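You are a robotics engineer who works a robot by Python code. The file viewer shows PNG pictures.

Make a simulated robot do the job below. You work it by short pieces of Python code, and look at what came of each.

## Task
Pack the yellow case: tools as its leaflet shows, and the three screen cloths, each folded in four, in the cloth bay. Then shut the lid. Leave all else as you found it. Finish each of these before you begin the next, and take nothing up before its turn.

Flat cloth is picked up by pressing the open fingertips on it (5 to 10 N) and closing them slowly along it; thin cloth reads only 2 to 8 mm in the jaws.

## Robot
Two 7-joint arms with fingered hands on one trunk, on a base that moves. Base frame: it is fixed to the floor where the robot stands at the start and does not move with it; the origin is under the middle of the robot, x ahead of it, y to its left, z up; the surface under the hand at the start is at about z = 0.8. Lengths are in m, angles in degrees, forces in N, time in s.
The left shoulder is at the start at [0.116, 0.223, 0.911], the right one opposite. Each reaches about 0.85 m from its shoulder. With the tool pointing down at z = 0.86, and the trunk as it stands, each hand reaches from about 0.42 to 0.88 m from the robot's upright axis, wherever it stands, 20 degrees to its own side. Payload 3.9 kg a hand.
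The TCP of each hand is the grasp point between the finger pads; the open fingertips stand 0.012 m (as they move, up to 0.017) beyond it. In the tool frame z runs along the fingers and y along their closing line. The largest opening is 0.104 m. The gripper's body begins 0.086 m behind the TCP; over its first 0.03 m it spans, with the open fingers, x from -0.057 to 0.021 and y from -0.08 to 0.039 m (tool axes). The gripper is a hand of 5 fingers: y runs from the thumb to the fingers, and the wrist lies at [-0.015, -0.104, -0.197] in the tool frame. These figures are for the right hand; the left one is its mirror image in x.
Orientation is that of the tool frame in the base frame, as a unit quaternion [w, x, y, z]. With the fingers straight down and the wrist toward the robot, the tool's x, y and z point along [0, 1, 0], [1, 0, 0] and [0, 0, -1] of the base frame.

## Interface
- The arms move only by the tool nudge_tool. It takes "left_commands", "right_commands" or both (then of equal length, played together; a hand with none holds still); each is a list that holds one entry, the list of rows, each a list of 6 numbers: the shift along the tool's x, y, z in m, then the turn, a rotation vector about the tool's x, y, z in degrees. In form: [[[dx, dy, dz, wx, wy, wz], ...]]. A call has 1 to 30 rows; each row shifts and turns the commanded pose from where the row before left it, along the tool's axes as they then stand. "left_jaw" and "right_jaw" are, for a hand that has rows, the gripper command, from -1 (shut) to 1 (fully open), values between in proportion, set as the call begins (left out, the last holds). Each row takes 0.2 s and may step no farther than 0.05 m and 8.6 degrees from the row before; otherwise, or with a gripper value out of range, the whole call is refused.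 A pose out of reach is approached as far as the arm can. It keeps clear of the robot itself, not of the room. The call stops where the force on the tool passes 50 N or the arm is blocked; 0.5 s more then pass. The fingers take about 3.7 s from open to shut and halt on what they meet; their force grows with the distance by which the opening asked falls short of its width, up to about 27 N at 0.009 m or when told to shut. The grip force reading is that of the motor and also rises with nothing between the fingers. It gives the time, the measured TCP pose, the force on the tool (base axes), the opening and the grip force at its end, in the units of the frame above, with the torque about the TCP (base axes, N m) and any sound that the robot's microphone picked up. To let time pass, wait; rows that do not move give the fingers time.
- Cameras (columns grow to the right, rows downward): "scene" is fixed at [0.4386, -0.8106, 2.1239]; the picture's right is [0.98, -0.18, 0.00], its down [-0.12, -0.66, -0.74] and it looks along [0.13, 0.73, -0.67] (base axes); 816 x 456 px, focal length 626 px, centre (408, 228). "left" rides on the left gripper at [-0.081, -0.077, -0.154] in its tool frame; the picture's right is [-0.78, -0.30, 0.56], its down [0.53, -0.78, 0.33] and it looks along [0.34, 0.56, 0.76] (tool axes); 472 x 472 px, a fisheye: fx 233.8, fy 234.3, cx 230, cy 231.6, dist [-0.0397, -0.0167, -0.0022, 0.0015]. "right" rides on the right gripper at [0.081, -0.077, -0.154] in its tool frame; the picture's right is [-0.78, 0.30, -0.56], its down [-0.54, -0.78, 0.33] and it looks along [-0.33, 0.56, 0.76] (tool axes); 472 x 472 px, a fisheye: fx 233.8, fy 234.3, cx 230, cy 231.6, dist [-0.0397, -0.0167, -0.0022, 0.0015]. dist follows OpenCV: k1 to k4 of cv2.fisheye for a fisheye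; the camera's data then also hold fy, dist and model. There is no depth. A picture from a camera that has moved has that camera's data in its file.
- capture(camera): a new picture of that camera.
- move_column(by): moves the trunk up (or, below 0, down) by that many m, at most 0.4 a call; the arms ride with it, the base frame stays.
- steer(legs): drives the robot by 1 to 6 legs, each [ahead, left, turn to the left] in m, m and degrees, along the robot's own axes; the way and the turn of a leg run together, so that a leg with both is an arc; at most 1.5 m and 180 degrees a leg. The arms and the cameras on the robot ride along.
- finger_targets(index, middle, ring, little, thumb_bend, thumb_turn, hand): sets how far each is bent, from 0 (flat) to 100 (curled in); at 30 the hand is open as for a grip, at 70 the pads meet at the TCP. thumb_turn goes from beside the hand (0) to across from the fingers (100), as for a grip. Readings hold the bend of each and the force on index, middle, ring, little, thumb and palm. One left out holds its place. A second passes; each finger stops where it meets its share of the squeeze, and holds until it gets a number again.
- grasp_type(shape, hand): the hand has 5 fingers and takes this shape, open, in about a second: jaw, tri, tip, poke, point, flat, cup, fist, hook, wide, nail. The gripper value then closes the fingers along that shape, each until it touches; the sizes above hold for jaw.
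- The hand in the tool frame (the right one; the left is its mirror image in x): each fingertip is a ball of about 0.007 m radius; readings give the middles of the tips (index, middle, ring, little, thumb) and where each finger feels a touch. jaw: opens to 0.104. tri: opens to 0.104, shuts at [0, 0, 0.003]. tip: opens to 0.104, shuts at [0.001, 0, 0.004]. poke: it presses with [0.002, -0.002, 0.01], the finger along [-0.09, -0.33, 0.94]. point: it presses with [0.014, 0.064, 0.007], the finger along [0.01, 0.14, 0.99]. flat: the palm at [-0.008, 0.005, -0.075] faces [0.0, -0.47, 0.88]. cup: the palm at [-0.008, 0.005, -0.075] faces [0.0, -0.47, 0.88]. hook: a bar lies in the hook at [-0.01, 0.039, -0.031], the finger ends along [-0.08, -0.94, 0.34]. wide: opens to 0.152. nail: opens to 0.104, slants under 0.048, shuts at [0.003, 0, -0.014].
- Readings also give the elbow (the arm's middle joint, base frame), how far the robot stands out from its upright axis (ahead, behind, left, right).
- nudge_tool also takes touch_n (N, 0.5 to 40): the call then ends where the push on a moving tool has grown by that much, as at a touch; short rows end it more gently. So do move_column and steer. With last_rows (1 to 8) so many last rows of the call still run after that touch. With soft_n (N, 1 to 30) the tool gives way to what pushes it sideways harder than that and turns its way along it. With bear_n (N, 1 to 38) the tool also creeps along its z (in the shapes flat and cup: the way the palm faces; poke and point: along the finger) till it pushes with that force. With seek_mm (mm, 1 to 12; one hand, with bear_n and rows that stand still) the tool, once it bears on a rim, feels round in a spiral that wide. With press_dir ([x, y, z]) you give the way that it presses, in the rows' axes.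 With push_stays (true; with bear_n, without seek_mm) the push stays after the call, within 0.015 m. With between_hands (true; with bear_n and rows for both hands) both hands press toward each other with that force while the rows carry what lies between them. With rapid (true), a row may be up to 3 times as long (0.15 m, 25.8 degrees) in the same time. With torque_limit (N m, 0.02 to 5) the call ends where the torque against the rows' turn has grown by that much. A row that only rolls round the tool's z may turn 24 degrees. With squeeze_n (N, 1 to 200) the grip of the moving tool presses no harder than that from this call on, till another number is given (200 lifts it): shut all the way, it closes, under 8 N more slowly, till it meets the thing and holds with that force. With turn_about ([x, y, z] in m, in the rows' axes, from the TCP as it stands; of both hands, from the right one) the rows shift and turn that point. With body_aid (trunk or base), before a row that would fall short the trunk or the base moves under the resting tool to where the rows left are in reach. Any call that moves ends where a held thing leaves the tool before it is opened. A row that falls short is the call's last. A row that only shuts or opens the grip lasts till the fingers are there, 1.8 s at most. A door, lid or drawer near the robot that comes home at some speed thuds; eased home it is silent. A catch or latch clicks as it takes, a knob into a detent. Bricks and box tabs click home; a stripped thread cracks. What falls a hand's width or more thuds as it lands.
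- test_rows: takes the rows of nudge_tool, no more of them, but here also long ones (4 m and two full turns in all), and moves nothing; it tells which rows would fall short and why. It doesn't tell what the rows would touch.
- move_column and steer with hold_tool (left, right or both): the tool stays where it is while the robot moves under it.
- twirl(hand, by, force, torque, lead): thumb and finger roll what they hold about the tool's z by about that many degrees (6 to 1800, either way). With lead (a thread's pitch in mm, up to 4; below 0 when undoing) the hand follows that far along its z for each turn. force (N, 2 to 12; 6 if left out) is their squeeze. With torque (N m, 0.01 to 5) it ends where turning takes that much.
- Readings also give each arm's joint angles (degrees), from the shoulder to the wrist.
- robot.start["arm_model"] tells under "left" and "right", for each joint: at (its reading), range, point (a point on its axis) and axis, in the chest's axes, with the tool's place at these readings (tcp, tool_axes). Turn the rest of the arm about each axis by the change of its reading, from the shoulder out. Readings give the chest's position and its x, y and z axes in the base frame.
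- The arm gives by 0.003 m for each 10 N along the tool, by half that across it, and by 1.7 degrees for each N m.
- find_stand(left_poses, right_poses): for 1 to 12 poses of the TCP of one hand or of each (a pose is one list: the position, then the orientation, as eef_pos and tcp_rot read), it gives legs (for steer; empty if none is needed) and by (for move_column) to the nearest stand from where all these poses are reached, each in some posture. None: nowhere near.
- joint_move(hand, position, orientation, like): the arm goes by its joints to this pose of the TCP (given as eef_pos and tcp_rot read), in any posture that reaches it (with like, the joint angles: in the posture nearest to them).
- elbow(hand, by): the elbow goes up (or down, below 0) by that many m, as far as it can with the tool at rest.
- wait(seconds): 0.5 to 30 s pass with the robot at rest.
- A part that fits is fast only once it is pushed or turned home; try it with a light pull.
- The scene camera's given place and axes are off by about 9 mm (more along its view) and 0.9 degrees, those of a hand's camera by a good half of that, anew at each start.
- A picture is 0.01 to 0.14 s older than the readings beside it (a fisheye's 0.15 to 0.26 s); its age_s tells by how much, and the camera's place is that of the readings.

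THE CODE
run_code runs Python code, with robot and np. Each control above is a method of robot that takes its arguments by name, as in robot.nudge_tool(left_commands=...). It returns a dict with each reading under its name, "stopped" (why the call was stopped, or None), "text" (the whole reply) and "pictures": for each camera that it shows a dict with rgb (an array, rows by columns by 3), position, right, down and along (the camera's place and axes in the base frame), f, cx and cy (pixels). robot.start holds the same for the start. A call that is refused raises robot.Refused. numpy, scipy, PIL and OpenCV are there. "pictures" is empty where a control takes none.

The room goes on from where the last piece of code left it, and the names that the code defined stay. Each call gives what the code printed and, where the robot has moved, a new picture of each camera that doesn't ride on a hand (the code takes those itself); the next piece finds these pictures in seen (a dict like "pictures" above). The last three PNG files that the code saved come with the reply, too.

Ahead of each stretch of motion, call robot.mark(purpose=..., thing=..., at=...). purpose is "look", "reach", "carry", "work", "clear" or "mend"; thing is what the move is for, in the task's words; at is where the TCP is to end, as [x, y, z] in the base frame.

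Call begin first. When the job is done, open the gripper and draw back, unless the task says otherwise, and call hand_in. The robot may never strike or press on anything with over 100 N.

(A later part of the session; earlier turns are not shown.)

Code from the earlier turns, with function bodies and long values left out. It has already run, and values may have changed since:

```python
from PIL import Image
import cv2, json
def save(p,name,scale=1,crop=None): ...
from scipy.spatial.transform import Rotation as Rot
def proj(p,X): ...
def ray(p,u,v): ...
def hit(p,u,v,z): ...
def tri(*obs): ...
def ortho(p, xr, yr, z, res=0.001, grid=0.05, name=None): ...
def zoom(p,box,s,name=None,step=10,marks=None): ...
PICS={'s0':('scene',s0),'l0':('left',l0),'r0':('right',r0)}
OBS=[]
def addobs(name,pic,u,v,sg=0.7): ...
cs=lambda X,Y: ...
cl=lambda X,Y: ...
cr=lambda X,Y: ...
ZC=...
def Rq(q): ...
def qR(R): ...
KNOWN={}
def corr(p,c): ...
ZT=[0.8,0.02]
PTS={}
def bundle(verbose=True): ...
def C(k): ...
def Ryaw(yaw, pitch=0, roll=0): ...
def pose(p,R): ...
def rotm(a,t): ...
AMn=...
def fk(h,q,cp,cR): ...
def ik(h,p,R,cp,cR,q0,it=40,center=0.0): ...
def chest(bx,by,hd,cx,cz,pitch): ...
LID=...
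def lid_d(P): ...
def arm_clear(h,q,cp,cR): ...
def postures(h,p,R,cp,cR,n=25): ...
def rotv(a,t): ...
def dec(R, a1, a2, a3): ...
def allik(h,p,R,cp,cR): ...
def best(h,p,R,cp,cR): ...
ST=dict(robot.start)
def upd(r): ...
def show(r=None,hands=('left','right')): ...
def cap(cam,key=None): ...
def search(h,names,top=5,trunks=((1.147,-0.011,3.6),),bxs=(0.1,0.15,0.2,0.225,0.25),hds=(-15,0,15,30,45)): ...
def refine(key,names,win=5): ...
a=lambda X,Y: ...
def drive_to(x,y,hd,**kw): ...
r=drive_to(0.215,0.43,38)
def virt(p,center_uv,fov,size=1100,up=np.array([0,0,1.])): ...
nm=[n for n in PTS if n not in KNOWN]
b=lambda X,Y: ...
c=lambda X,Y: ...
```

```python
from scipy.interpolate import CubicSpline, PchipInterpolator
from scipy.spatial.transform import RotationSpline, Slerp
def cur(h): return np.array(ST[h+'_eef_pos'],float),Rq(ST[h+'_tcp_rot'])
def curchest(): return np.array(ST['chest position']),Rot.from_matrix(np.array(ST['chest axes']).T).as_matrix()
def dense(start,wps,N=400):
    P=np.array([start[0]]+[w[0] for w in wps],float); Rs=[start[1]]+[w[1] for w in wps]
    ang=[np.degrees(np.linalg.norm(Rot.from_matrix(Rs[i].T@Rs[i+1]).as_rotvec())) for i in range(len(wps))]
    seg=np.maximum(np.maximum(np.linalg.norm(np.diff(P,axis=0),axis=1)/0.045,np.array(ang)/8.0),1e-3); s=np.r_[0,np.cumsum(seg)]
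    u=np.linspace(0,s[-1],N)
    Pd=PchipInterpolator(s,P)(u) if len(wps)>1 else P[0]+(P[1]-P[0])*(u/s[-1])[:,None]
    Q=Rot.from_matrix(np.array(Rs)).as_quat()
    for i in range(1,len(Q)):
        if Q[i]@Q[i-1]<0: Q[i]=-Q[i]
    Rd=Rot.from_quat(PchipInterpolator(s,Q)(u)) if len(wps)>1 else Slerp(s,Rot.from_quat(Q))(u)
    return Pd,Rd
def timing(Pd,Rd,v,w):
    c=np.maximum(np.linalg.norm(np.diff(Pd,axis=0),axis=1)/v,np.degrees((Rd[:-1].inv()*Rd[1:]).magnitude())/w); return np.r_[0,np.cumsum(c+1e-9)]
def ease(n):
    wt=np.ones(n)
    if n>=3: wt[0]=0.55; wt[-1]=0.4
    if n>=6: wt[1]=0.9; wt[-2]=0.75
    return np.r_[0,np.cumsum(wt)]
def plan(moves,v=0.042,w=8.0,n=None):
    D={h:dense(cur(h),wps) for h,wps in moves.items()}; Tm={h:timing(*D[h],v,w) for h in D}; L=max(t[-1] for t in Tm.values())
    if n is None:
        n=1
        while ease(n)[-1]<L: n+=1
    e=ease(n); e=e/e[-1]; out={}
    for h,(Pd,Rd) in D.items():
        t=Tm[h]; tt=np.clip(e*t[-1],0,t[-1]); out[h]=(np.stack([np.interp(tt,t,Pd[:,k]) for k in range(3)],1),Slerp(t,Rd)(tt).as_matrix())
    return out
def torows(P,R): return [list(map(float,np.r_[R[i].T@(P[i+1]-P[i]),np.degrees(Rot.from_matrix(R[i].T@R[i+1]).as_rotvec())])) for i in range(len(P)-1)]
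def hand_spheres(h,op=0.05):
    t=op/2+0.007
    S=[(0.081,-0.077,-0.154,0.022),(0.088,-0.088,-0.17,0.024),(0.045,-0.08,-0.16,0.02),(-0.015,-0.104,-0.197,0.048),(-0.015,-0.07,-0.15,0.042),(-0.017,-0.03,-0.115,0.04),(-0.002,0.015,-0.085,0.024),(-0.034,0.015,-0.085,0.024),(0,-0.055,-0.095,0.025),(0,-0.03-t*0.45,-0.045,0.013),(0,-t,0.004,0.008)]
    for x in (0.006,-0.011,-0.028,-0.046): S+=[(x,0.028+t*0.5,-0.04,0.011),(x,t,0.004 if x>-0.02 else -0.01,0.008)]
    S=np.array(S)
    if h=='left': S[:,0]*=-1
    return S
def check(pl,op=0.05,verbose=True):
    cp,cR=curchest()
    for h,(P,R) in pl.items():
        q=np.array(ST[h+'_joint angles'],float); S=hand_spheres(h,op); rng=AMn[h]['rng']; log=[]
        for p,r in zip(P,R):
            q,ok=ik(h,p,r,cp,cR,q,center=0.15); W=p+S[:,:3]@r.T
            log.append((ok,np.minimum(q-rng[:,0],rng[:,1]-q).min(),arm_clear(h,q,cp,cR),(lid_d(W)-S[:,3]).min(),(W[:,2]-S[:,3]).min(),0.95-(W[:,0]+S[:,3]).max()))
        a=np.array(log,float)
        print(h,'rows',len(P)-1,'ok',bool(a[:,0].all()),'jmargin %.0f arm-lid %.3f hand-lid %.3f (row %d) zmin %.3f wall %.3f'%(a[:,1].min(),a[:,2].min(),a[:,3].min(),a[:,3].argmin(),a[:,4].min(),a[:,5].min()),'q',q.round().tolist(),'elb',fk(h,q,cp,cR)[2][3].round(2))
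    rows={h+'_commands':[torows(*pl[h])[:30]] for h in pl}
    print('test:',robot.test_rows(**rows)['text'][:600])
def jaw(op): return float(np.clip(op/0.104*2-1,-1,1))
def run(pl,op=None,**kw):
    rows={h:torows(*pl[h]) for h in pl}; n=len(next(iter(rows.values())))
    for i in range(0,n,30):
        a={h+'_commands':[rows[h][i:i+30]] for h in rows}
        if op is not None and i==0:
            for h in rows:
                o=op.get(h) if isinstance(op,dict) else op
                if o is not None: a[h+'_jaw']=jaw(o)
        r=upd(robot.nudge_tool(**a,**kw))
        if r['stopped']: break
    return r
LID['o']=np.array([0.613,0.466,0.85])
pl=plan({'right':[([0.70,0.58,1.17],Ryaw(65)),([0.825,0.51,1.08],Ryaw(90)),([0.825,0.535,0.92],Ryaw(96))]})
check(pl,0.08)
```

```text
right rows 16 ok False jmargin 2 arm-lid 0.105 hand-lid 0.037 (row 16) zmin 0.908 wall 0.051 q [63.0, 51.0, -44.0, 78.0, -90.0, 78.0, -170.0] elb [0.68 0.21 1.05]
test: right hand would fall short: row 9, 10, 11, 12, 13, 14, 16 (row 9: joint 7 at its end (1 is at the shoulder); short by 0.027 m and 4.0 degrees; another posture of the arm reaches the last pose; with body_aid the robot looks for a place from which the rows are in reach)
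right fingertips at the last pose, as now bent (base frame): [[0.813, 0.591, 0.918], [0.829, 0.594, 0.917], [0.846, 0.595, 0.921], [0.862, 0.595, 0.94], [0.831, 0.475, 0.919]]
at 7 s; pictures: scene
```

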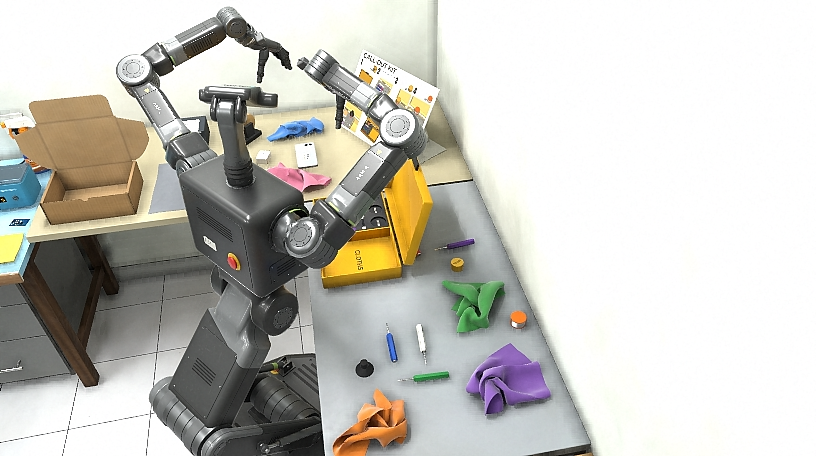

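```python
cp,cR=curchest()
def simjoint(h,q1,op=0.104):
    cp,cR=curchest(); q0=np.array(ST[h+'_joint angles'],float); S=hand_spheres(h,op); out=[]
    for t in np.linspace(0,1,25):
        q=q0+(q1-q0)*t; p,r,pts,_=fk(h,q,cp,cR); W=p+S[:,:3]@r.T
        out.append(np.r_[p,arm_clear(h,q,cp,cR),(lid_d(W)-S[:,3]).min(),0.95-(W[:,0]+S[:,3]).max()])
    out=np.array(out); a,b=out[0,:3],out[-1,:3]; d=out[:,:3]-a; e=(b-a)/np.linalg.norm(b-a); dev=np.linalg.norm(d-np.outer(d@e,e),axis=1).max()
    return out,dev
for tgt in (([0.80,0.48,1.13],Ryaw(90)),([0.81,0.48,1.05],Ryaw(90)),([0.825,0.52,0.95],Ryaw(96))):
    o=allik('right',*tgt,cp,cR); k=(o['Q'][:,5]<0)&(o['m']>25)&(o['E'][:,1]<0.35)
    print(tgt[0])
    for i in np.where(k)[0][::3]:
        out,dev=simjoint('right',o['Q'][i])
        print('  ',o['Q'][i].round().tolist(),o['E'][i].round(2),'dev %.2f zmin %.2f'%(dev,out[:,2].min()),'arm,hand,wall',out[:,3:].min(0).round(3))
```

```text
[0.8, 0.48, 1.13]
   [-30.0, 122.0, 42.0, 86.0, 138.0, -65.0, -38.0] [0.63 0.13 1.29] dev 0.24 zmin 1.13 arm,hand,wall [ 0.096  0.105 -0.115]
   [138.0, 63.0, -118.0, 86.0, 127.0, -72.0, -31.0] [0.65 0.13 1.25] dev 0.33 zmin 1.13 arm,hand,wall [0.183 0.105 0.011]
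   [120.0, 65.0, -93.0, 86.0, 117.0, -79.0, -27.0] [0.67 0.14 1.21] dev 0.35 zmin 1.13 arm,hand,wall [0.183 0.105 0.011]
   [102.0, 64.0, -67.0, 86.0, 108.0, -87.0, -23.0] [0.68 0.15 1.18] dev 0.36 zmin 1.13 arm,hand,wall [0.172 0.105 0.011]
[0.81, 0.48, 1.05]
   [-34.0, 120.0, 36.0, 90.0, 137.0, -55.0, -43.0] [0.64 0.13 1.27] dev 0.26 zmin 1.05 arm,hand,wall [ 0.083  0.099 -0.101]
   [120.0, 68.0, -106.0, 90.0, 119.0, -66.0, -32.0] [0.66 0.12 1.2 ] dev 0.31 zmin 1.05 arm,hand,wall [0.131 0.099 0.001]
   [98.0, 68.0, -77.0, 90.0, 109.0, -75.0, -29.0] [0.67 0.13 1.16] dev 0.33 zmin 1.05 arm,hand,wall [0.131 0.099 0.001]
   [79.0, 65.0, -51.0, 90.0, 101.0, -83.0, -26.0] [0.68 0.14 1.12] dev 0.34 zmin 1.05 arm,hand,wall [ 0.131  0.099 -0.002]
[0.825, 0.52, 0.95]
   [112.0, 60.0, -116.0, 84.0, 127.0, -53.0, -48.0] [0.68 0.17 1.19] dev 0.28 zmin 0.95 arm,hand,wall [ 0.109  0.045 -0.009]
   [96.0, 62.0, -93.0, 84.0, 115.0, -60.0, -42.0] [0.69 0.16 1.15] dev 0.30 zmin 0.95 arm,hand,wall [ 0.109  0.043 -0.012]
   [80.0, 61.0, -70.0, 84.0, 105.0, -68.0, -39.0] [0.68 0.17 1.11] dev 0.31 zmin 0.95 arm,hand,wall [ 0.101  0.042 -0.015]
   [67.0, 57.0, -49.0, 84.0, 96.0, -76.0, -38.0] [0.68 0.18 1.07] dev 0.33 zmin 0.95 arm,hand,wall [ 0.086  0.041 -0.019]
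   [59.0, 51.0, -33.0, 84.0, 87.0, -85.0, -37.0] [0.68 0.2  1.04] dev 0.35 zmin 0.95 arm,hand,wall [ 0.07   0.042 -0.022]
at 7 s; pictures: none, as the robot has not moved
```

```python
res=[]
for x in (0.70,0.74,0.78):
  for y in (0.30,0.36,0.42):
    for z in (0.92,0.98,1.05):
      for yaw in (80,96):
        tgt=([x,y,z],Ryaw(yaw)); o=allik('right',*tgt,cp,cR)
        if o is None: continue
        k=(o['Q'][:,5]<0)&(o['m']>20)&(o['E'][:,1]<0.35)&(o['Q'][:,0]>50)
        for i in np.where(k)[0][::3]:
            out,dev=simjoint('right',o['Q'][i]); c=out[:,3:].min(0)
            if c.min()>0.03: res.append((round(dev,3),x,y,z,yaw,o['Q'][i].round().tolist(),c.round(3).tolist()))
res.sort()
for r in res[:12]: print(r)
```

```text
(np.float64(0.25), 0.74, 0.36, 0.92, 80, [50.0, 99.0, -56.0, 117.0, 110.0, -45.0, -30.0], [0.073, 0.056, 0.043])
(np.float64(0.251), 0.7, 0.3, 0.92, 80, [51.0, 114.0, -66.0, 124.0, 123.0, -38.0, -47.0], [0.069, 0.062, 0.051])
(np.float64(0.26), 0.7, 0.36, 0.92, 96, [54.0, 100.0, -60.0, 120.0, 118.0, -51.0, -47.0], [0.06, 0.042, 0.051])
(np.float64(0.262), 0.74, 0.42, 0.98, 80, [99.0, 88.0, -89.0, 117.0, 102.0, -60.0, -14.0], [0.071, 0.034, 0.066])
(np.float64(0.264), 0.74, 0.42, 0.92, 96, [101.0, 85.0, -102.0, 110.0, 112.0, -55.0, -40.0], [0.063, 0.042, 0.038])
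(np.float64(0.269), 0.7, 0.3, 0.92, 80, [76.0, 111.0, -83.0, 124.0, 113.0, -48.0, -39.0], [0.087, 0.074, 0.045])
(np.float64(0.275), 0.7, 0.3, 0.98, 80, [52.0, 118.0, -56.0, 124.0, 128.0, -47.0, -44.0], [0.11, 0.093, 0.038])
(np.float64(0.277), 0.74, 0.36, 0.98, 80, [56.0, 100.0, -51.0, 117.0, 112.0, -56.0, -27.0], [0.107, 0.062, 0.033])
(np.float64(0.285), 0.7, 0.36, 0.98, 96, [60.0, 100.0, -54.0, 119.0, 120.0, -61.0, -42.0], [0.092, 0.033, 0.043])
(np.float64(0.288), 0.74, 0.42, 0.98, 96, [107.0, 85.0, -97.0, 110.0, 114.0, -64.0, -36.0], [0.078, 0.03, 0.038])
(np.float64(0.29), 0.7, 0.3, 0.98, 80, [73.0, 113.0, -69.0, 124.0, 119.0, -56.0, -36.0], [0.125, 0.089, 0.039])
(np.float64(0.295), 0.7, 0.36, 1.05, 80, [51.0, 106.0, -34.0, 122.0, 120.0, -61.0, -21.0], [0.137, 0.041, 0.053])
at 7 s; pictures: none, as the robot has not moved
```

```python
tgt=([0.71,0.46,1.16],Ryaw(75)); o=allik('right',*tgt,cp,cR); k=(o['Q'][:,5]<0)&(o['m']>15)&(o['E'][:,1]<0.35)&(o['Q'][:,0]>50)
for i in np.where(k)[0][::2]:
    out,dev=simjoint('right',o['Q'][i]); print(o['Q'][i].round().tolist(),o['E'][i].round(2),round(dev,2),out[:,3:].min(0).round(3))
i=np.where(k)[0][np.argmin(np.abs(o['Q'][k][:,0]-115))]
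try:
    r=upd(robot.joint_move(hand='right',position=tgt[0],orientation=qR(tgt[1]),like=[float(x) for x in o['Q'][i]])); show(r,('right',)); print(r['text'][:300])
except robot.Refused as e: print('refused',e)
```

```text
[147.0, 72.0, -111.0, 110.0, 113.0, -76.0, 4.0] [0.63 0.08 1.24] 0.31 [0.18  0.083 0.116]
[126.0, 73.0, -86.0, 110.0, 109.0, -82.0, 6.0] [0.64 0.1  1.21] 0.32 [0.18  0.083 0.119]
[106.0, 71.0, -62.0, 110.0, 104.0, -88.0, 8.0] [0.66 0.11 1.18] 0.34 [0.18  0.083 0.118]
[92.0, 68.0, -44.0, 110.0, 100.0, -95.0, 10.0] [0.67 0.13 1.15] 0.35 [0.164 0.083 0.116]
t 12.6 stopped None base [0.2156, 0.4327, 39.0] chest [0.2065, 0.4245, 1.1467]
right [0.7097, 0.4605, 1.1593] yaw 75.1 z [-0.  0. -1.] F [-0.1, 0.1, 0.2] open 0.1037 gf 0.0 ff [0.0, 0.0, 0.1, 0.1, 0.0, 0.1] 
   q [112.7, 72.2, -70.8, 110.6, 105.7, -85.5, 8.0] elb [0.655, 0.106, 1.1899]
time: 12.6
left_eef_pos: [0.3016, 1.0546, 1.1852]
left_tcp_rot: [0.0, 0.431, 0.902, 0.001]
left_force: [0.0, 0.2, 0.3]
left_torque: [-0.04, 0.03, -0.01]
left_opening: 0.1035
left_grip_force: 0.0
left_shape: jaw
left_bend: [30.0, 30.0, 30.0, 30.0, 30.0, 97.0]
left_finger forces: [0.0, 0.0, 0.0, 0.1,
at 13 s; pictures: scene
```

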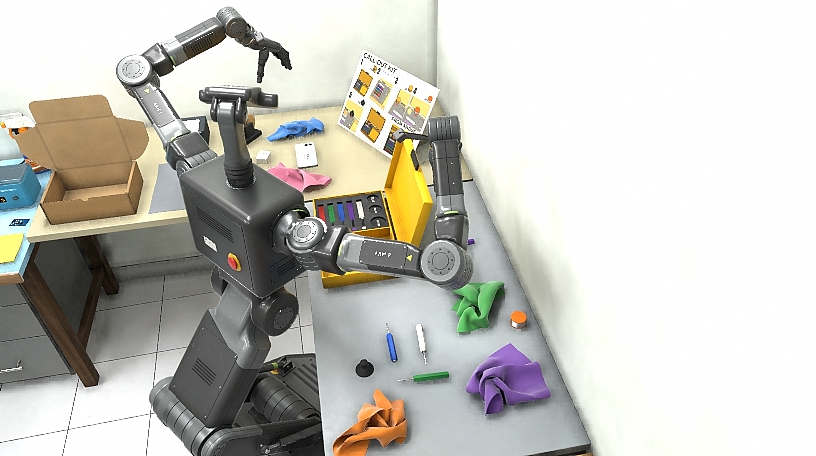

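```python
cap('right','r3')
r=upd(robot.grasp_type(shape='tri',hand='right')); print(r['right_fingertips'],r['right_bend'])
pl=plan({'right':[([0.805,0.49,1.08],Ryaw(88)),([0.815,0.545,0.90],Ryaw(96))]})
check(pl,0.06)
```

```text
[[0.0092, 0.0578, 0.0032], [-0.0093, 0.0589, 0.004], [-0.0249, -0.007, -0.0502], [-0.0365, -0.0084, -0.0572], [-0.0002, -0.0598, 0.0018]] [31.0, 30.0, 92.0, 93.0, 30.0, 97.0]
right rows 10 ok True jmargin 29 arm-lid 0.093 hand-lid 0.020 (row 10) zmin 0.888 wall 0.061 q [70.0, 57.0, -63.0, 83.0, 98.0, -65.0, -38.0] elb [0.69 0.18 1.07]
test: every row is in reach
right fingertips at the last pose, as now bent (base frame): [[0.801, 0.601, 0.897], [0.819, 0.604, 0.897], [0.841, 0.54, 0.951], [0.853, 0.54, 0.958], [0.822, 0.484, 0.899]]
at 14 s; pictures: scene
```

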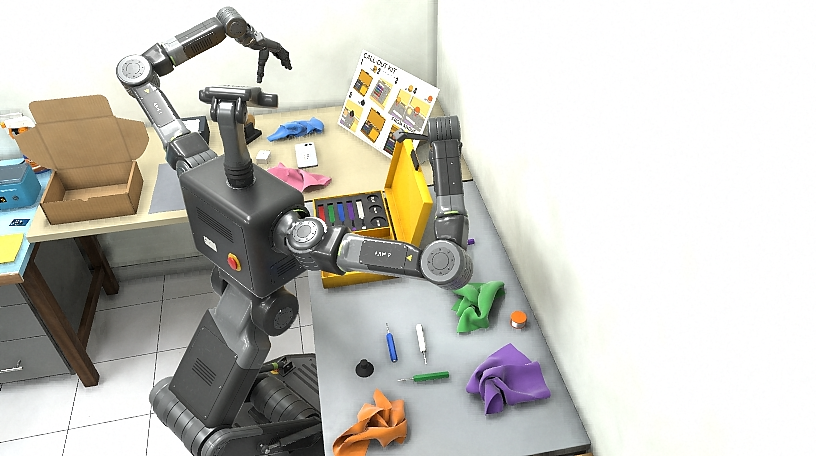

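```python
pl=plan({'right':[([0.812,0.49,1.08],Ryaw(88)),([0.818,0.555,0.885],Ryaw(96))]})
r=run(pl,op=0.036); show(r,('right',)); print(r['right_fingertips'])
cap('right','r4')
nm=[n for n in PTS if n not in KNOWN]
zoom(PICS['r4'][1],(0,0,472,472),2.5,'r.png',marks=[proj(C('r4'),PTS[n]) for n in nm])
zoom(PICS['r3'][1],(0,0,472,472),2.5,'r3.png',marks=[proj(C('r3'),PTS[n]) for n in nm])
```

```text
t 16.6 stopped None base [0.2156, 0.4327, 39.0] chest [0.2069, 0.4251, 1.1473]
right [0.8191, 0.5538, 0.8856] yaw 95.8 z [-0.  0. -1.] F [-0.1, 0.0, 0.3] open 0.0372 gf 0.1 ff [0.0, 0.0, 0.0, 0.0, 0.0, 0.0] 
   q [79.7, 57.0, -80.3, 82.0, 105.6, -56.5, -39.9] elb [0.691, 0.189, 1.102]
[[0.0093, 0.0257, 0.0037], [-0.0091, 0.0245, 0.0041], [-0.0257, -0.007, -0.0558], [-0.0359, -0.0092, -0.0624], [0.0007, -0.026, 0.003]]
at 17 s; pictures: scene, r.png, r3.png
```

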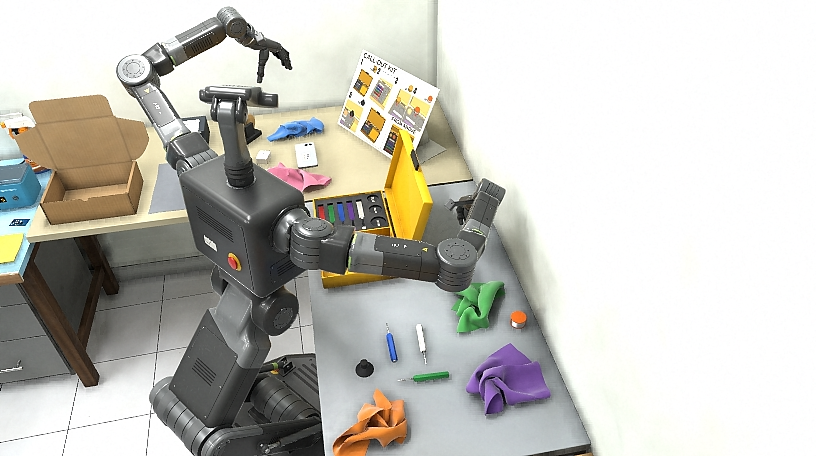

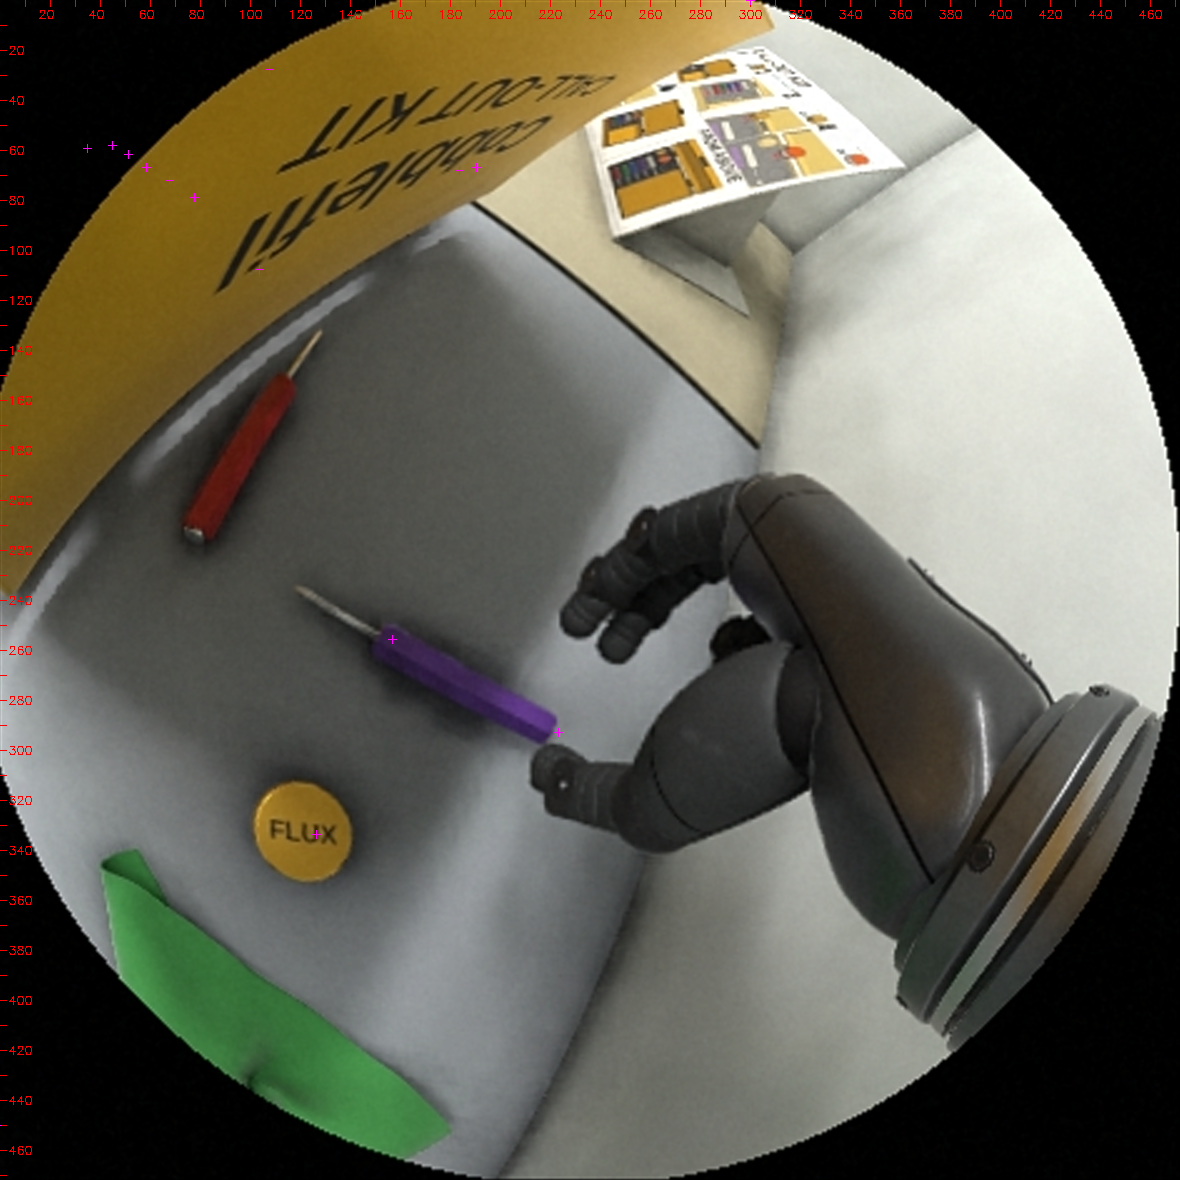

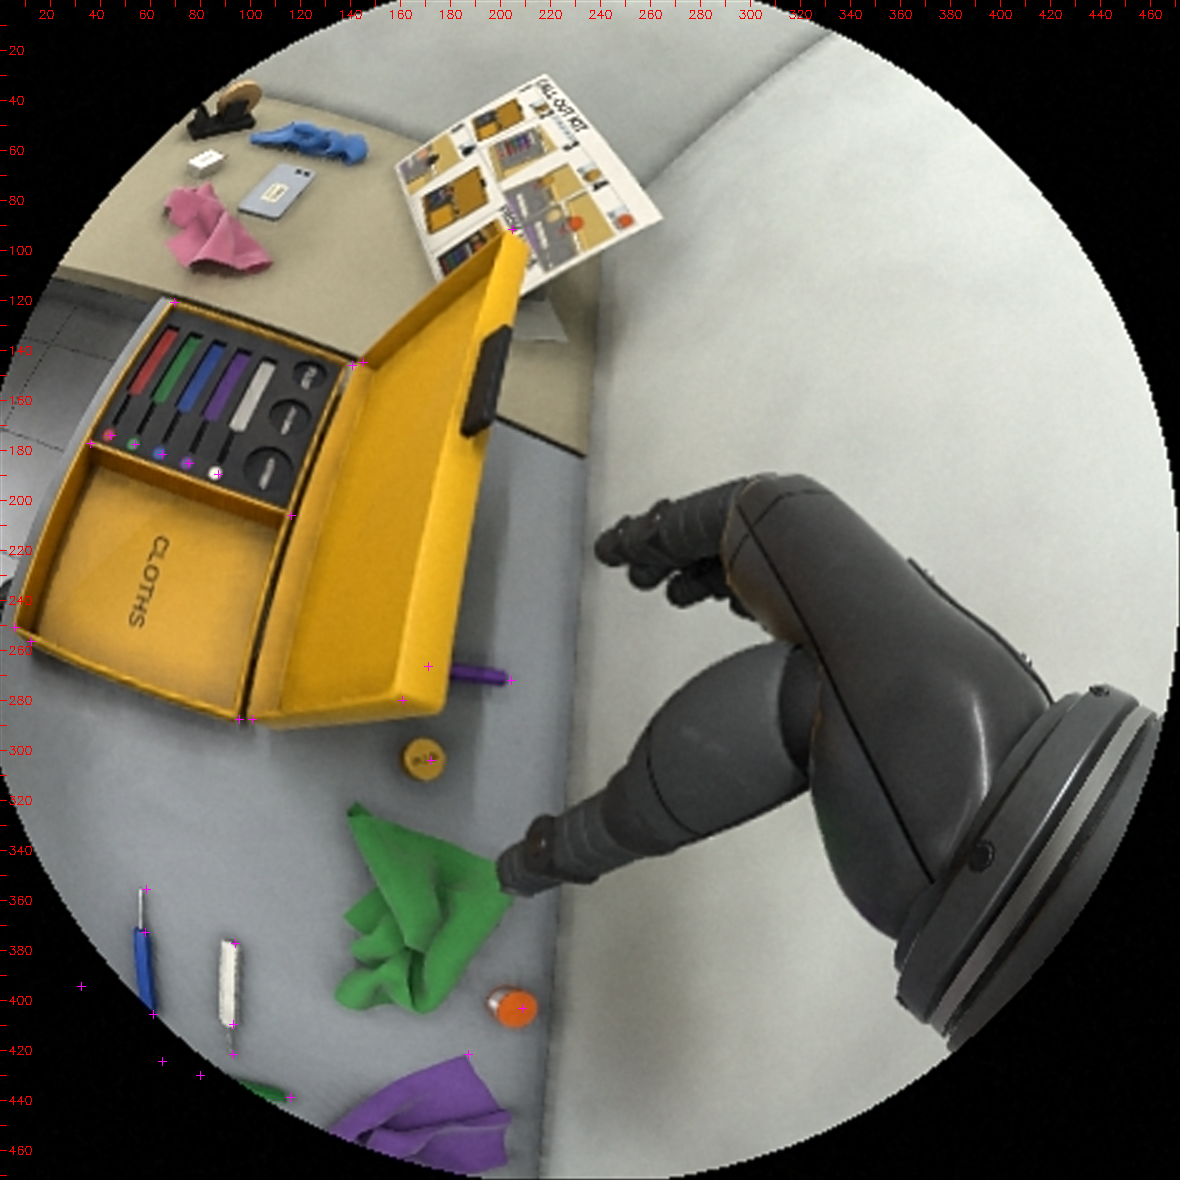

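```python
def blob(key,uv,rad=5,tol=0.5):
    # centroid of the patch whose colour is like that at uv
    im=PICS[key][1]['rgb'].astype(float); u,v=uv
    for _ in range(2):
        iu,iv=int(round(u)),int(round(v)); y0,x0=max(iv-rad,0),max(iu-rad,0); W=im[y0:iv+rad+1,x0:iu+rad+1]
        c=im[iv-1:iv+2,iu-1:iu+2].reshape(-1,3).mean(0); bg=np.median(np.r_[W[0],W[-1],W[:,0],W[:,-1]],0)
        t=np.clip(((W-bg)@(c-bg))/((c-bg)@(c-bg)),0,1); 
        from scipy import ndimage as ndi
        lab,_n=ndi.label(t>tol); m=ndi.binary_dilation(lab==lab[iv-y0,iu-x0]); w=t*m
        yy,xx=np.mgrid[:W.shape[0],:W.shape[1]]; u,v=(w*xx).sum()/w.sum()+x0,(w*yy).sum()/w.sum()+y0
    return u,v
def setobs(n,key,u,v,sg=0.7):
    OBS[:]=[o for o in OBS if not (o[0]==n and o[1]==key)]; addobs(n,key,u,v,sg)
DOTS=['dot_red','dot_green','dot_blue','dot_purple','dot_white']
for key,rad in (('r2',5),('r3',4)):
    for n in DOTS:
        g=proj(C(key),PTS[n]); uv=blob(key,g,rad); print(key,n,g.round(1),np.round(uv,1)); setobs(n,key,*uv,0.3)
b=lambda X,Y:(X/2.5,Y/2.5)
for n,uv in {'flux_top':(424,758),'solder_top':(517,1009),'pcorner':(464,1056),'blue_tip':(142,887),'blue_neck':(142,929),'white_end':(229,941),'white_neck':(229,1025),'purple_end':(507,679),'case_blt':(350,364),'case_flt':(172,299),'div_bt':(290,515),'div_ft':(88,442),'lid_tl':(508,229),'case_brt':(241,722)}.items(): addobs(n,'r3',*b(*uv))
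print(blob('r4',(121,325),24))
zoom(PICS['r4'][1],(60,120,260,360),5,'r.png')
```

```text
r2 dot_red [110.2 362.5] [110.3 362.7]
r2 dot_green [122.1 357. ] [122.1 357. ]
r2 dot_blue [134.2 351.1] [134.2 351. ]
r2 dot_purple [146.  344.7] [146.1 344.8]
r2 dot_white [158.  338.5] [157.9 338.5]
r3 dot_red [ 44.5 174.1] [ 43.2 173.8]
r3 dot_green [ 54.2 177.5] [ 53.  177.4]
r3 dot_blue [ 64.7 181.6] [ 63.4 181.1]
r3 dot_purple [ 75.7 185.3] [ 74.5 185. ]
r3 dot_white [ 87.3 189.5] [ 85.8 189.1]
(np.float64(120.55001049690817), np.float64(332.3297040905424))
at 17 s; pictures: r.png
```

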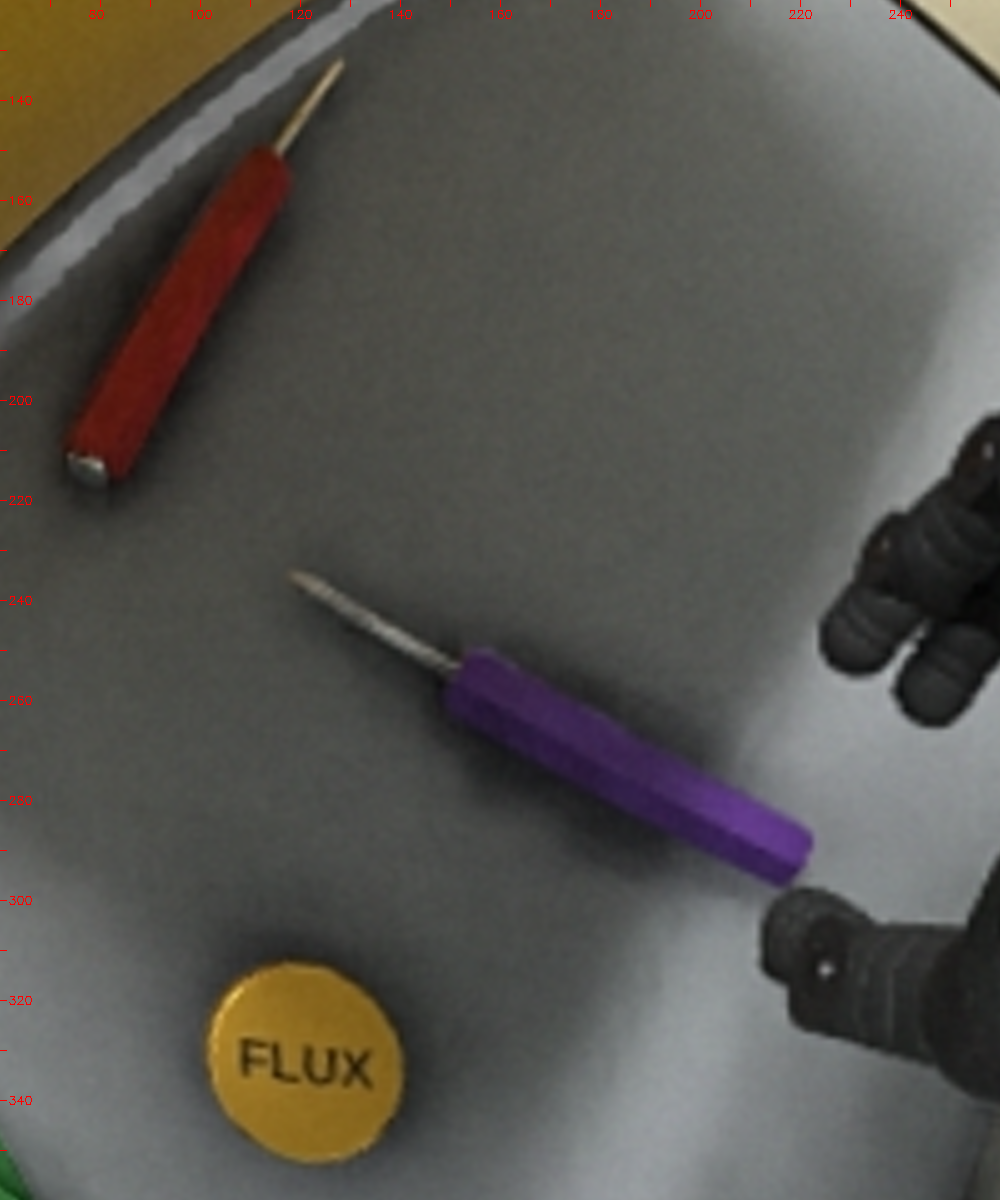

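```python
b=lambda X,Y:(60+X/5,120+Y/5)
for n,uv in {'purple_tip':(290,574),'purple_neck':(466,676),'purple_end':(796,858),'red_tip':(342,60),'red_neck':(274,166),'red_end':(96,462)}.items(): setobs(n,'r4',*b(*uv),0.7)
setobs('flux_top','r4',120.8,332.3,0.4); ZC.update({'red_neck':0.008,'red_end':0.008,'red_tip':0.008,'purple_tip':0.008})
addobs('purple_tip','s0',*cs(536,517))
def known_tip(h,key,i,uv,sg=0.0012):
    p,R=cur(h); n='tip_%s_%d'%(key,i); KNOWN[n]=(p+R@np.array(ST[h+'_fingertips'][i]),sg); setobs(n,key,*uv,0.7)
known_tip('right','r4',0,b(858,634)); known_tip('right','r4',1,b(934,687)); known_tip('right','r4',4,b(803,935),0.002)
bundle(False)
for n in PTS:
    if n.startswith(('purple','red','dot','flux','tip_','lid')): print(n,PTS[n].round(4), (PTS[n]-KNOWN[n][0]).round(4) if n in KNOWN else '')
```

```text
zt 0.7983 +- 0.0018 rms 0.51
scene [ 0.54 -1.07  0.43] [-2.8  1.3  8.7]
left [-0.    0.46  0.07] [ 2.8 -4.6 -7. ]
right [-0.41 -0.11  0.35] [-1.8 -1.7  5.3]
big ('case_flt', 'l2') [ 0.4 -2.5]
big ('case_brt', 'r3') [-2.1 -2. ]
dot_blue [0.4592 0.656  0.8408] 
dot_purple [0.4901 0.6567 0.8408] 
dot_red [0.3977 0.6549 0.8411] 
flux_top [0.7749 0.4735 0.8212] 
lid_br [0.6149 0.4649 0.8489] 
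lid_tl [0.6667 0.8311 1.0696] 
lid_tr [0.6744 0.4633 1.0696] 
purple_end [0.8504 0.5702 0.8061] 
purple_neck [0.7648 0.5604 0.8058] 
dot_green [0.4283 0.6556 0.8411] 
dot_white [0.5209 0.6573 0.8407] 
lid_bl [0.6095 0.8289 0.8526] 
purple_tip [0.7225 0.5539 0.8064] 
red_end [0.674  0.5448 0.8063] 
red_neck [0.6527 0.6293 0.8063] 
red_tip [0.6405 0.6686 0.8063] 
tip_r4_0 [0.8082 0.5781 0.882 ] [ 0.0009 -0.0004  0.0001]
tip_r4_1 [0.8257 0.5793 0.8817] [0.0001 0.0002 0.0001]
tip_r4_4 [0.8215 0.5276 0.8827] [ 0.0004 -0.0002  0.0001]
at 17 s; pictures: none, as the robot has not moved
```

```python
def touch_down(h,dist,n=2.0,step=0.003,back=0.001,**kw):
    p,R=cur(h); d=R.T@np.array([0,0,-1.]); k=int(np.ceil(dist/step))
    rows=[list(map(float,d*dist/k))+[0,0,0]]*k
    if back: rows=rows+[list(map(float,-d*back))+[0,0,0]]; kw['last_rows']=1
    return upd(robot.nudge_tool(**{h+'_commands':[rows]},touch_n=n,**kw))
g=np.array([0.8055,0.5650])
pl=plan({'right':[([g[0]+0.003,g[1],0.84],Ryaw(97)),([g[0],g[1],0.816],Ryaw(97))]},v=0.03)
r=run(pl); show(r,('right',))
r=touch_down('right',0.012,2.0,0.002); show(r,('right',)); print(r['text'][-400:])
cap('right','r5'); zoom(PICS['r5'][1],(60,130,340,400),4,'r.png')
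```

```text
t 17.9 stopped None base [0.2157, 0.4327, 39.0] chest [0.2068, 0.4252, 1.1473]
right [0.8052, 0.5647, 0.8165] yaw 96.9 z [-0. -0. -1.] F [-0.1, 0.0, 0.3] open 0.0372 gf 0.1 ff [0.0, 0.0, 0.0, 0.0, 0.0, 0.0] 
   q [72.2, 53.8, -80.8, 79.9, 103.6, -50.1, -42.8] elb [0.689, 0.202, 1.072]
t 20.0 stopped None base [0.2156, 0.4327, 39.0] chest [0.2068, 0.4251, 1.1472]
right [0.8051, 0.5652, 0.813] yaw 96.9 z [-0. -0. -1.] F [-0.2, -0.2, 0.1] open 0.0377 gf 0.0 ff [0.0, 0.0, 0.1, 0.1, 0.0, 0.0] 
   q [71.7, 53.5, -80.6, 79.6, 103.4, -49.9, -43.0] elb [0.689, 0.203, 1.07]

right_elbow: [0.689, 0.203, 1.07]
right joints allow a turn about the tool's z of: [210.0, -90.0]
a touch in row 4; it went on from row 7
trunk travel left (down, up): [-0.262, 0.129]
robot x, y, heading: [0.2156, 0.4327, 39.0]
stands out: [0.61, 0.39, 0.58, 0.54]
chest position: [0.2068, 0.4251, 1.1472]
chest axes: [[0.7771, 0.6263, -0.0622], [-0.6276, 0.7785, -0.0005], [0.0481, 0.0394, 0.9981]]
at 20 s; pictures: scene, r.png
```

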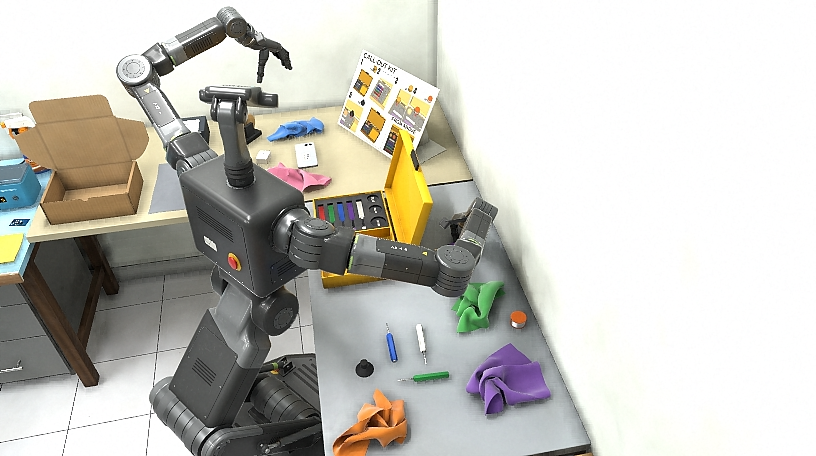

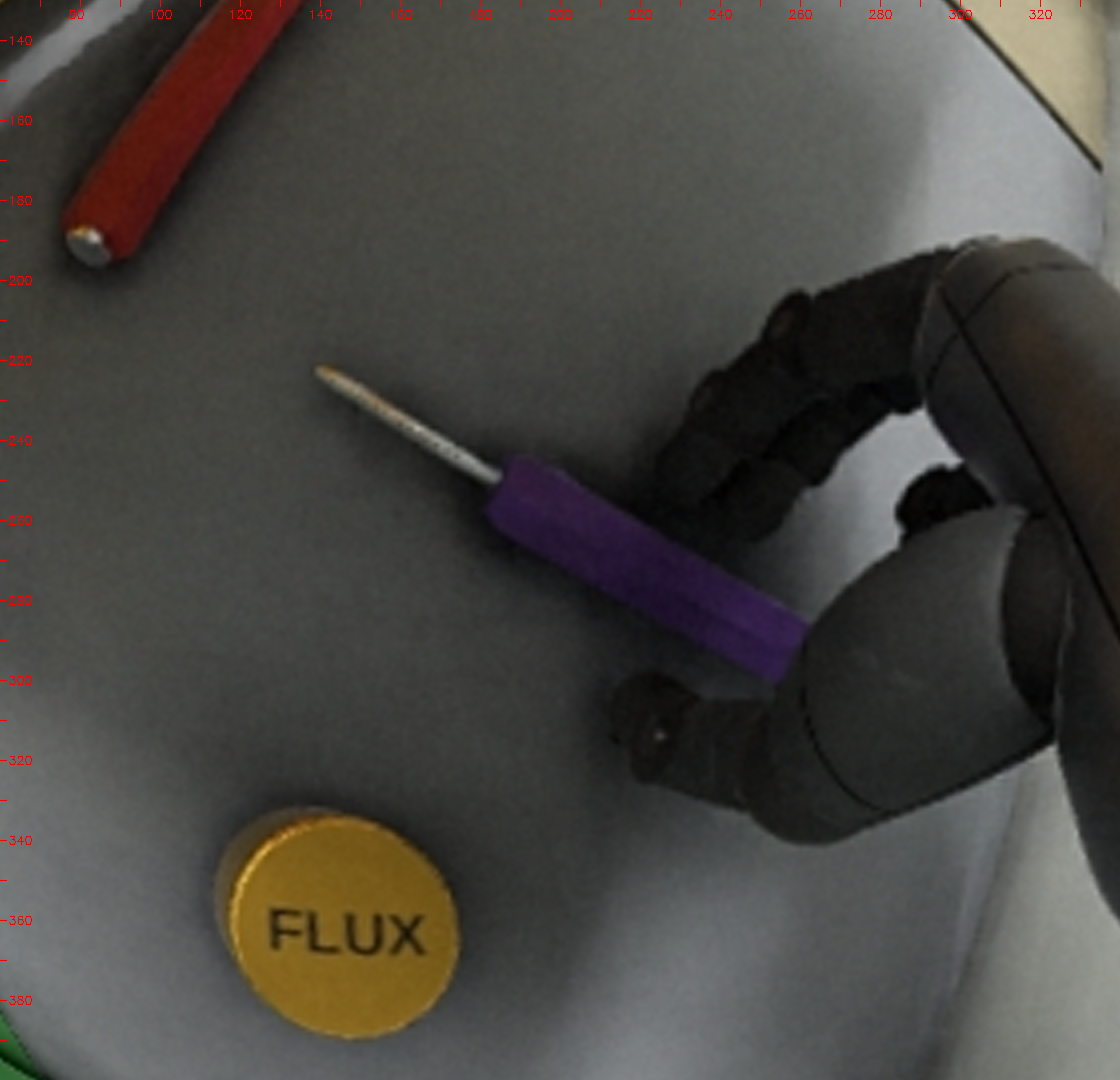

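```python
b=lambda X,Y:(60+X/4,130+Y/4)
for n,uv in {'purple_tip':(317,371),'purple_neck':(508,486),'red_end':(101,238)}.items(): setobs(n,'r5',*b(*uv),0.8)
setobs('flux_top','r5',*b(345,927),0.6)
ZT[:]=[0.8003,0.0006]
def grip(h,op,sq=None,rows=1,**kw):
    a={h+'_commands':[[[0,0,0,0,0,0]]*rows],h+'_jaw':jaw(op)}
    if sq: a['squeeze_n']=sq
    return upd(robot.nudge_tool(**a,**kw))
r=grip('right',0,8); show(r,('right',)); print(r['right_fingertips'])
```

```text
t 22.0 stopped None base [0.2156, 0.4327, 39.0] chest [0.2066, 0.4251, 1.1473]
right [0.8053, 0.5649, 0.8134] yaw 96.9 z [-0. -0. -1.] F [-0.3, 0.0, 2.1] open 0.0112 gf 4.9 ff [2.3, 2.1, 0.0, 0.0, 4.7, 0.0] 
   q [71.7, 53.6, -80.6, 79.5, 103.5, -49.9, -43.1] elb [0.689, 0.203, 1.07]
[[0.0091, 0.0102, 0.0037], [-0.0086, 0.0106, 0.0039], [-0.0249, -0.0074, -0.061], [-0.0357, -0.0078, -0.0658], [-0.0003, -0.017, 0.0028]]
at 22 s; pictures: scene
```

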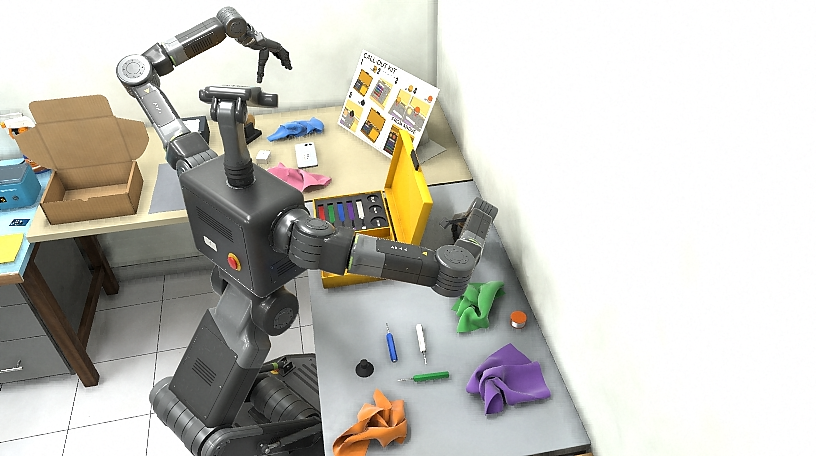

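```python
bundle(False)
for n in DOTS+['red_end','red_neck','red_tip','lid_tl','lid_tr','lid_br','case_flt','case_frt']: print(n,PTS[n].round(4))
wp=[([0.803,0.555,0.86],Ryaw(97)),([0.775,0.41,0.91],Ryaw(105)),([0.60,0.35,0.93],Ryaw(130,4)),([0.485,0.50,0.93],Ryaw(160,8)),([0.48,0.70,0.91],Ryaw(178,10)),([0.485,0.755,0.885],Ryaw(181,10))]
pl=plan({'right':wp}); check(pl,0.015)
```

```text
zt 0.8002 +- 0.0006 rms 0.57
scene [ 0.55 -1.05  0.41] [-3.8  0.7  9.2]
left [0.01 0.46 0.06] [ 2.2 -4.7 -8. ]
right [-0.35 -0.    0.37] [-2.1 -1.6  3.7]
big ('case_flt', 'l2') [ 0.3 -2.5]
big ('case_brt', 'r3') [-2.1 -2.1]
big ('flux_top', 'r5') [-0.7  3.1]
dot_red [0.3975 0.655  0.8421]
dot_green [0.4281 0.6557 0.8421]
dot_blue [0.459  0.6561 0.8419]
dot_purple [0.4899 0.6568 0.8419]
dot_white [0.5207 0.6573 0.8419]
red_end [0.6739 0.5451 0.8085]
red_neck [0.6526 0.6282 0.8082]
red_tip [0.6405 0.6675 0.8082]
lid_tl [0.6664 0.8311 1.071 ]
lid_tr [0.6738 0.4632 1.071 ]
lid_br [0.6146 0.465  0.8502]
case_flt [0.3724 0.8252 0.8462]
case_frt [0.379  0.4613 0.8466]
right rows 22 ok True jmargin 3 arm-lid -0.026 hand-lid 0.016 (row 2) zmin 0.801 wall 0.069 q [80.0, 2.0, -78.0, 72.0, 100.0, -89.0, -73.0] elb [0.62 0.48 1.07]
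test: every row is in reach
right fingertips at the last pose, as now bent (base frame): [[0.475, 0.745, 0.877], [0.475, 0.763, 0.877], [0.48, 0.779, 0.944], [0.48, 0.79, 0.949], [0.501, 0.754, 0.883]]
at 22 s; pictures: scene
```

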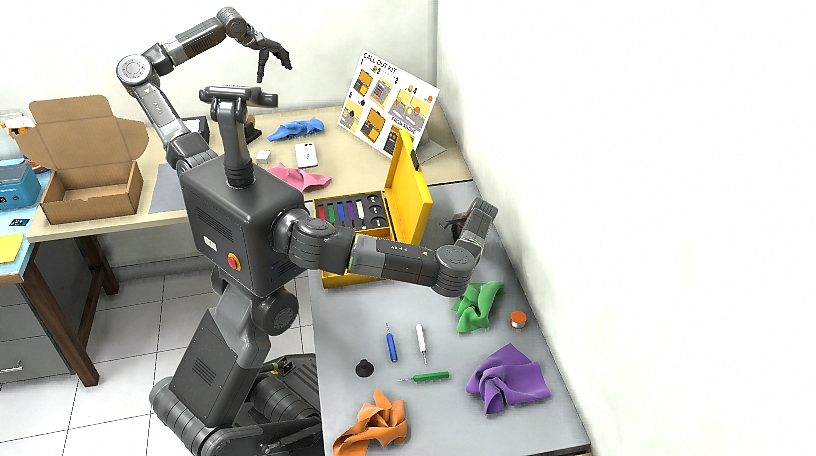

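```python
LID['o']=np.array([0.613,0.463,0.85]); LID['L']=0.23
cp,cR=curchest()
for p,R in [([0.487,0.757,0.853],Ryaw(181,10)),([0.485,0.755,0.90],Ryaw(181,10)),([0.50,0.68,1.0],Ryaw(170,10)),([0.56,0.62,1.11],Ryaw(150,10))]:
    o=allik('right',p,R,cp,cR); k=(o['Q'][:,5]<0)&(o['E'][:,2]>1.0)
    print(p)
    for i in np.where(k)[0][::2]: print('   ',o['Q'][i].round().tolist(),o['E'][i].round(3),round(o['m'][i]),round(o['cl'][i],3))
```

```text
[0.487, 0.757, 0.853]
    [111.0, -9.0, -135.0, 70.0, 162.0, -57.0, -102.0] [0.578 0.52  1.229] 2 0.059
    [108.0, -6.0, -129.0, 70.0, 153.0, -58.0, -96.0] [0.592 0.512 1.213] 11 0.059
    [104.0, -4.0, -123.0, 70.0, 144.0, -61.0, -92.0] [0.605 0.505 1.196] 19 0.054
    [100.0, -1.0, -116.0, 70.0, 136.0, -64.0, -88.0] [0.615 0.498 1.176] 22 0.048
    [96.0, 0.0, -110.0, 70.0, 128.0, -67.0, -84.0] [0.622 0.492 1.155] 23 0.038
    [92.0, 2.0, -103.0, 70.0, 121.0, -71.0, -81.0] [0.626 0.487 1.133] 25 0.018
    [88.0, 2.0, -96.0, 70.0, 114.0, -76.0, -79.0] [0.627 0.484 1.11 ] 25 0.0
    [83.0, 3.0, -89.0, 70.0, 107.0, -80.0, -77.0] [0.626 0.481 1.087] 26 -0.01
    [79.0, 2.0, -82.0, 70.0, 100.0, -85.0, -76.0] [0.621 0.479 1.065] 25 -0.011
    [75.0, 1.0, -76.0, 70.0, 94.0, -90.0, -76.0] [0.613 0.478 1.043] 24 -0.008
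    [70.0, 0.0, -69.0, 70.0, 87.0, -94.0, -76.0] [0.603 0.479 1.023] 21 -0.003
    [66.0, -2.0, -62.0, 70.0, 81.0, -99.0, -76.0] [0.59  0.481 1.004] 16 0.005
[0.485, 0.755, 0.9]
    [115.0, -6.0, -131.0, 73.0, 160.0, -60.0, -98.0] [0.583 0.505 1.254] 4 0.073
    [112.0, -4.0, -124.0, 73.0, 151.0, -62.0, -93.0] [0.598 0.499 1.237] 13 0.073
    [108.0, -1.0, -118.0, 73.0, 143.0, -65.0, -88.0] [0.61  0.493 1.217] 21 0.072
    [104.0, 1.0, -111.0, 73.0, 135.0, -68.0, -84.0] [0.62  0.489 1.196] 24 0.064
    [99.0, 2.0, -105.0, 73.0, 127.0, -72.0, -80.0] [0.627 0.485 1.174] 25 0.054
    [95.0, 3.0, -98.0, 73.0, 120.0, -76.0, -78.0] [0.631 0.482 1.151] 26 0.031
    [90.0, 3.0, -91.0, 73.0, 114.0, -80.0, -75.0] [0.632 0.48  1.127] 26 0.01
    [86.0, 3.0, -84.0, 73.0, 107.0, -85.0, -74.0] [0.63  0.48  1.103] 26 -0.006
    [81.0, 2.0, -78.0, 73.0, 101.0, -90.0, -72.0] [0.624 0.48  1.08 ] 25 -0.01
    [77.0, 1.0, -71.0, 73.0, 94.0, -95.0, -72.0] [0.616 0.482 1.058] 20 -0.007
    [73.0, -1.0, -64.0, 73.0, 88.0, -99.0, -72.0] [0.605 0.485 1.037] 16 -0.002
    [69.0, -3.0, -58.0, 73.0, 82.0, -104.0, -72.0] [0.591 0.488 1.018] 11 0.007
    [65.0, -5.0, -51.0, 73.0, 75.0, -109.0, -73.0] [0.575 0.493 1.001] 6 0.019
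[0.5, 0.68, 1.0]
    [132.0, 9.0, -129.0, 94.0, 162.0, -57.0, -86.0] [0.603 0.41  1.34 ] 2 0.114
    [128.0, 12.0, -123.0, 94.0, 154.0, -60.0, -79.0] [0.623 0.404 1.319] 10 0.114
    [123.0, 15.0, -116.0, 94.0, 146.0, -63.0, -74.0] [0.641 0.4   1.294] 18 0.114
    [117.0, 17.0, -108.0, 94.0, 138.0, -67.0, -68.0] [0.655 0.398 1.268] 26 0.112
    [112.0, 18.0, -101.0, 94.0, 131.0, -71.0, -64.0] [0.666 0.397 1.24 ] 33 0.103
    [106.0, 19.0, -93.0, 94.0, 125.0, -76.0, -60.0] [0.673 0.399 1.211] 39 0.092
    [100.0, 19.0, -86.0, 94.0, 119.0, -81.0, -57.0] [0.677 0.402 1.181] 34 0.068
    [94.0, 18.0, -78.0, 94.0, 113.0, -86.0, -54.0] [0.677 0.407 1.152] 29 0.041
    [88.0, 17.0, -71.0, 94.0, 108.0, -92.0, -52.0] [0.673 0.414 1.123] 23 0.015
    [83.0, 15.0, -64.0, 94.0, 103.0, -98.0, -50.0] [0.666 0.422 1.095] 17 -0.009
    [78.0, 12.0, -57.0, 94.0, 98.0, -104.0, -49.0] [0.655 0.432 1.069] 11 -0.022
    [73.0, 9.0, -50.0, 94.0, 93.0, -110.0, -48.0] [0.64  0.443 1.045] 5 -0.026
[0.56, 0.62, 1.11]
    [-55.0, 147.0, 79.0, 96.0, 138.0, -77.0, -51.0] [0.669 0.301 1.292] 0 0.187
    [-61.0, 146.0, 89.0, 96.0, 132.0, -81.0, -46.0] [0.681 0.307 1.265] 1 0.172
    [146.0, 24.0, -130.0, 96.0, 162.0, -66.0, -70.0] [0.606 0.302 1.379] 2 0.188
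    [141.0, 28.0, -122.0, 96.0, 155.0, -68.0, -64.0] [0.627 0.298 1.357] 9 0.188
    [135.0, 30.0, -114.0, 96.0, 148.0, -71.0, -58.0] [0.646 0.297 1.332] 16 0.188
    [129.0, 32.0, -105.0, 96.0, 141.0, -75.0, -53.0] [0.662 0.299 1.306] 23 0.188
    [122.0, 33.0, -96.0, 96.0, 135.0, -79.0, -48.0] [0.675 0.303 1.279] 29 0.18
    [115.0, 34.0, -87.0, 96.0, 129.0, -84.0, -44.0] [0.686 0.311 1.251] 31 0.162
    [108.0, 33.0, -77.0, 96.0, 124.0, -89.0, -41.0] [0.693 0.321 1.222] 26 0.142
    [102.0, 31.0, -68.0, 96.0, 119.0, -94.0, -37.0] [0.696 0.334 1.194] 21 0.118
    [96.0, 29.0, -60.0, 96.0, 114.0, -99.0, -35.0] [0.696 0.349 1.167] 16 0.094
    [91.0, 25.0, -52.0, 96.0, 109.0, -105.0, -32.0] [0.692 0.366 1.142] 10 0.066
    [86.0, 22.0, -44.0, 96.0, 105.0, -111.0, -30.0] [0.685 0.385 1.118] 4 0.037
at 22 s; pictures: none, as the robot has not moved
```

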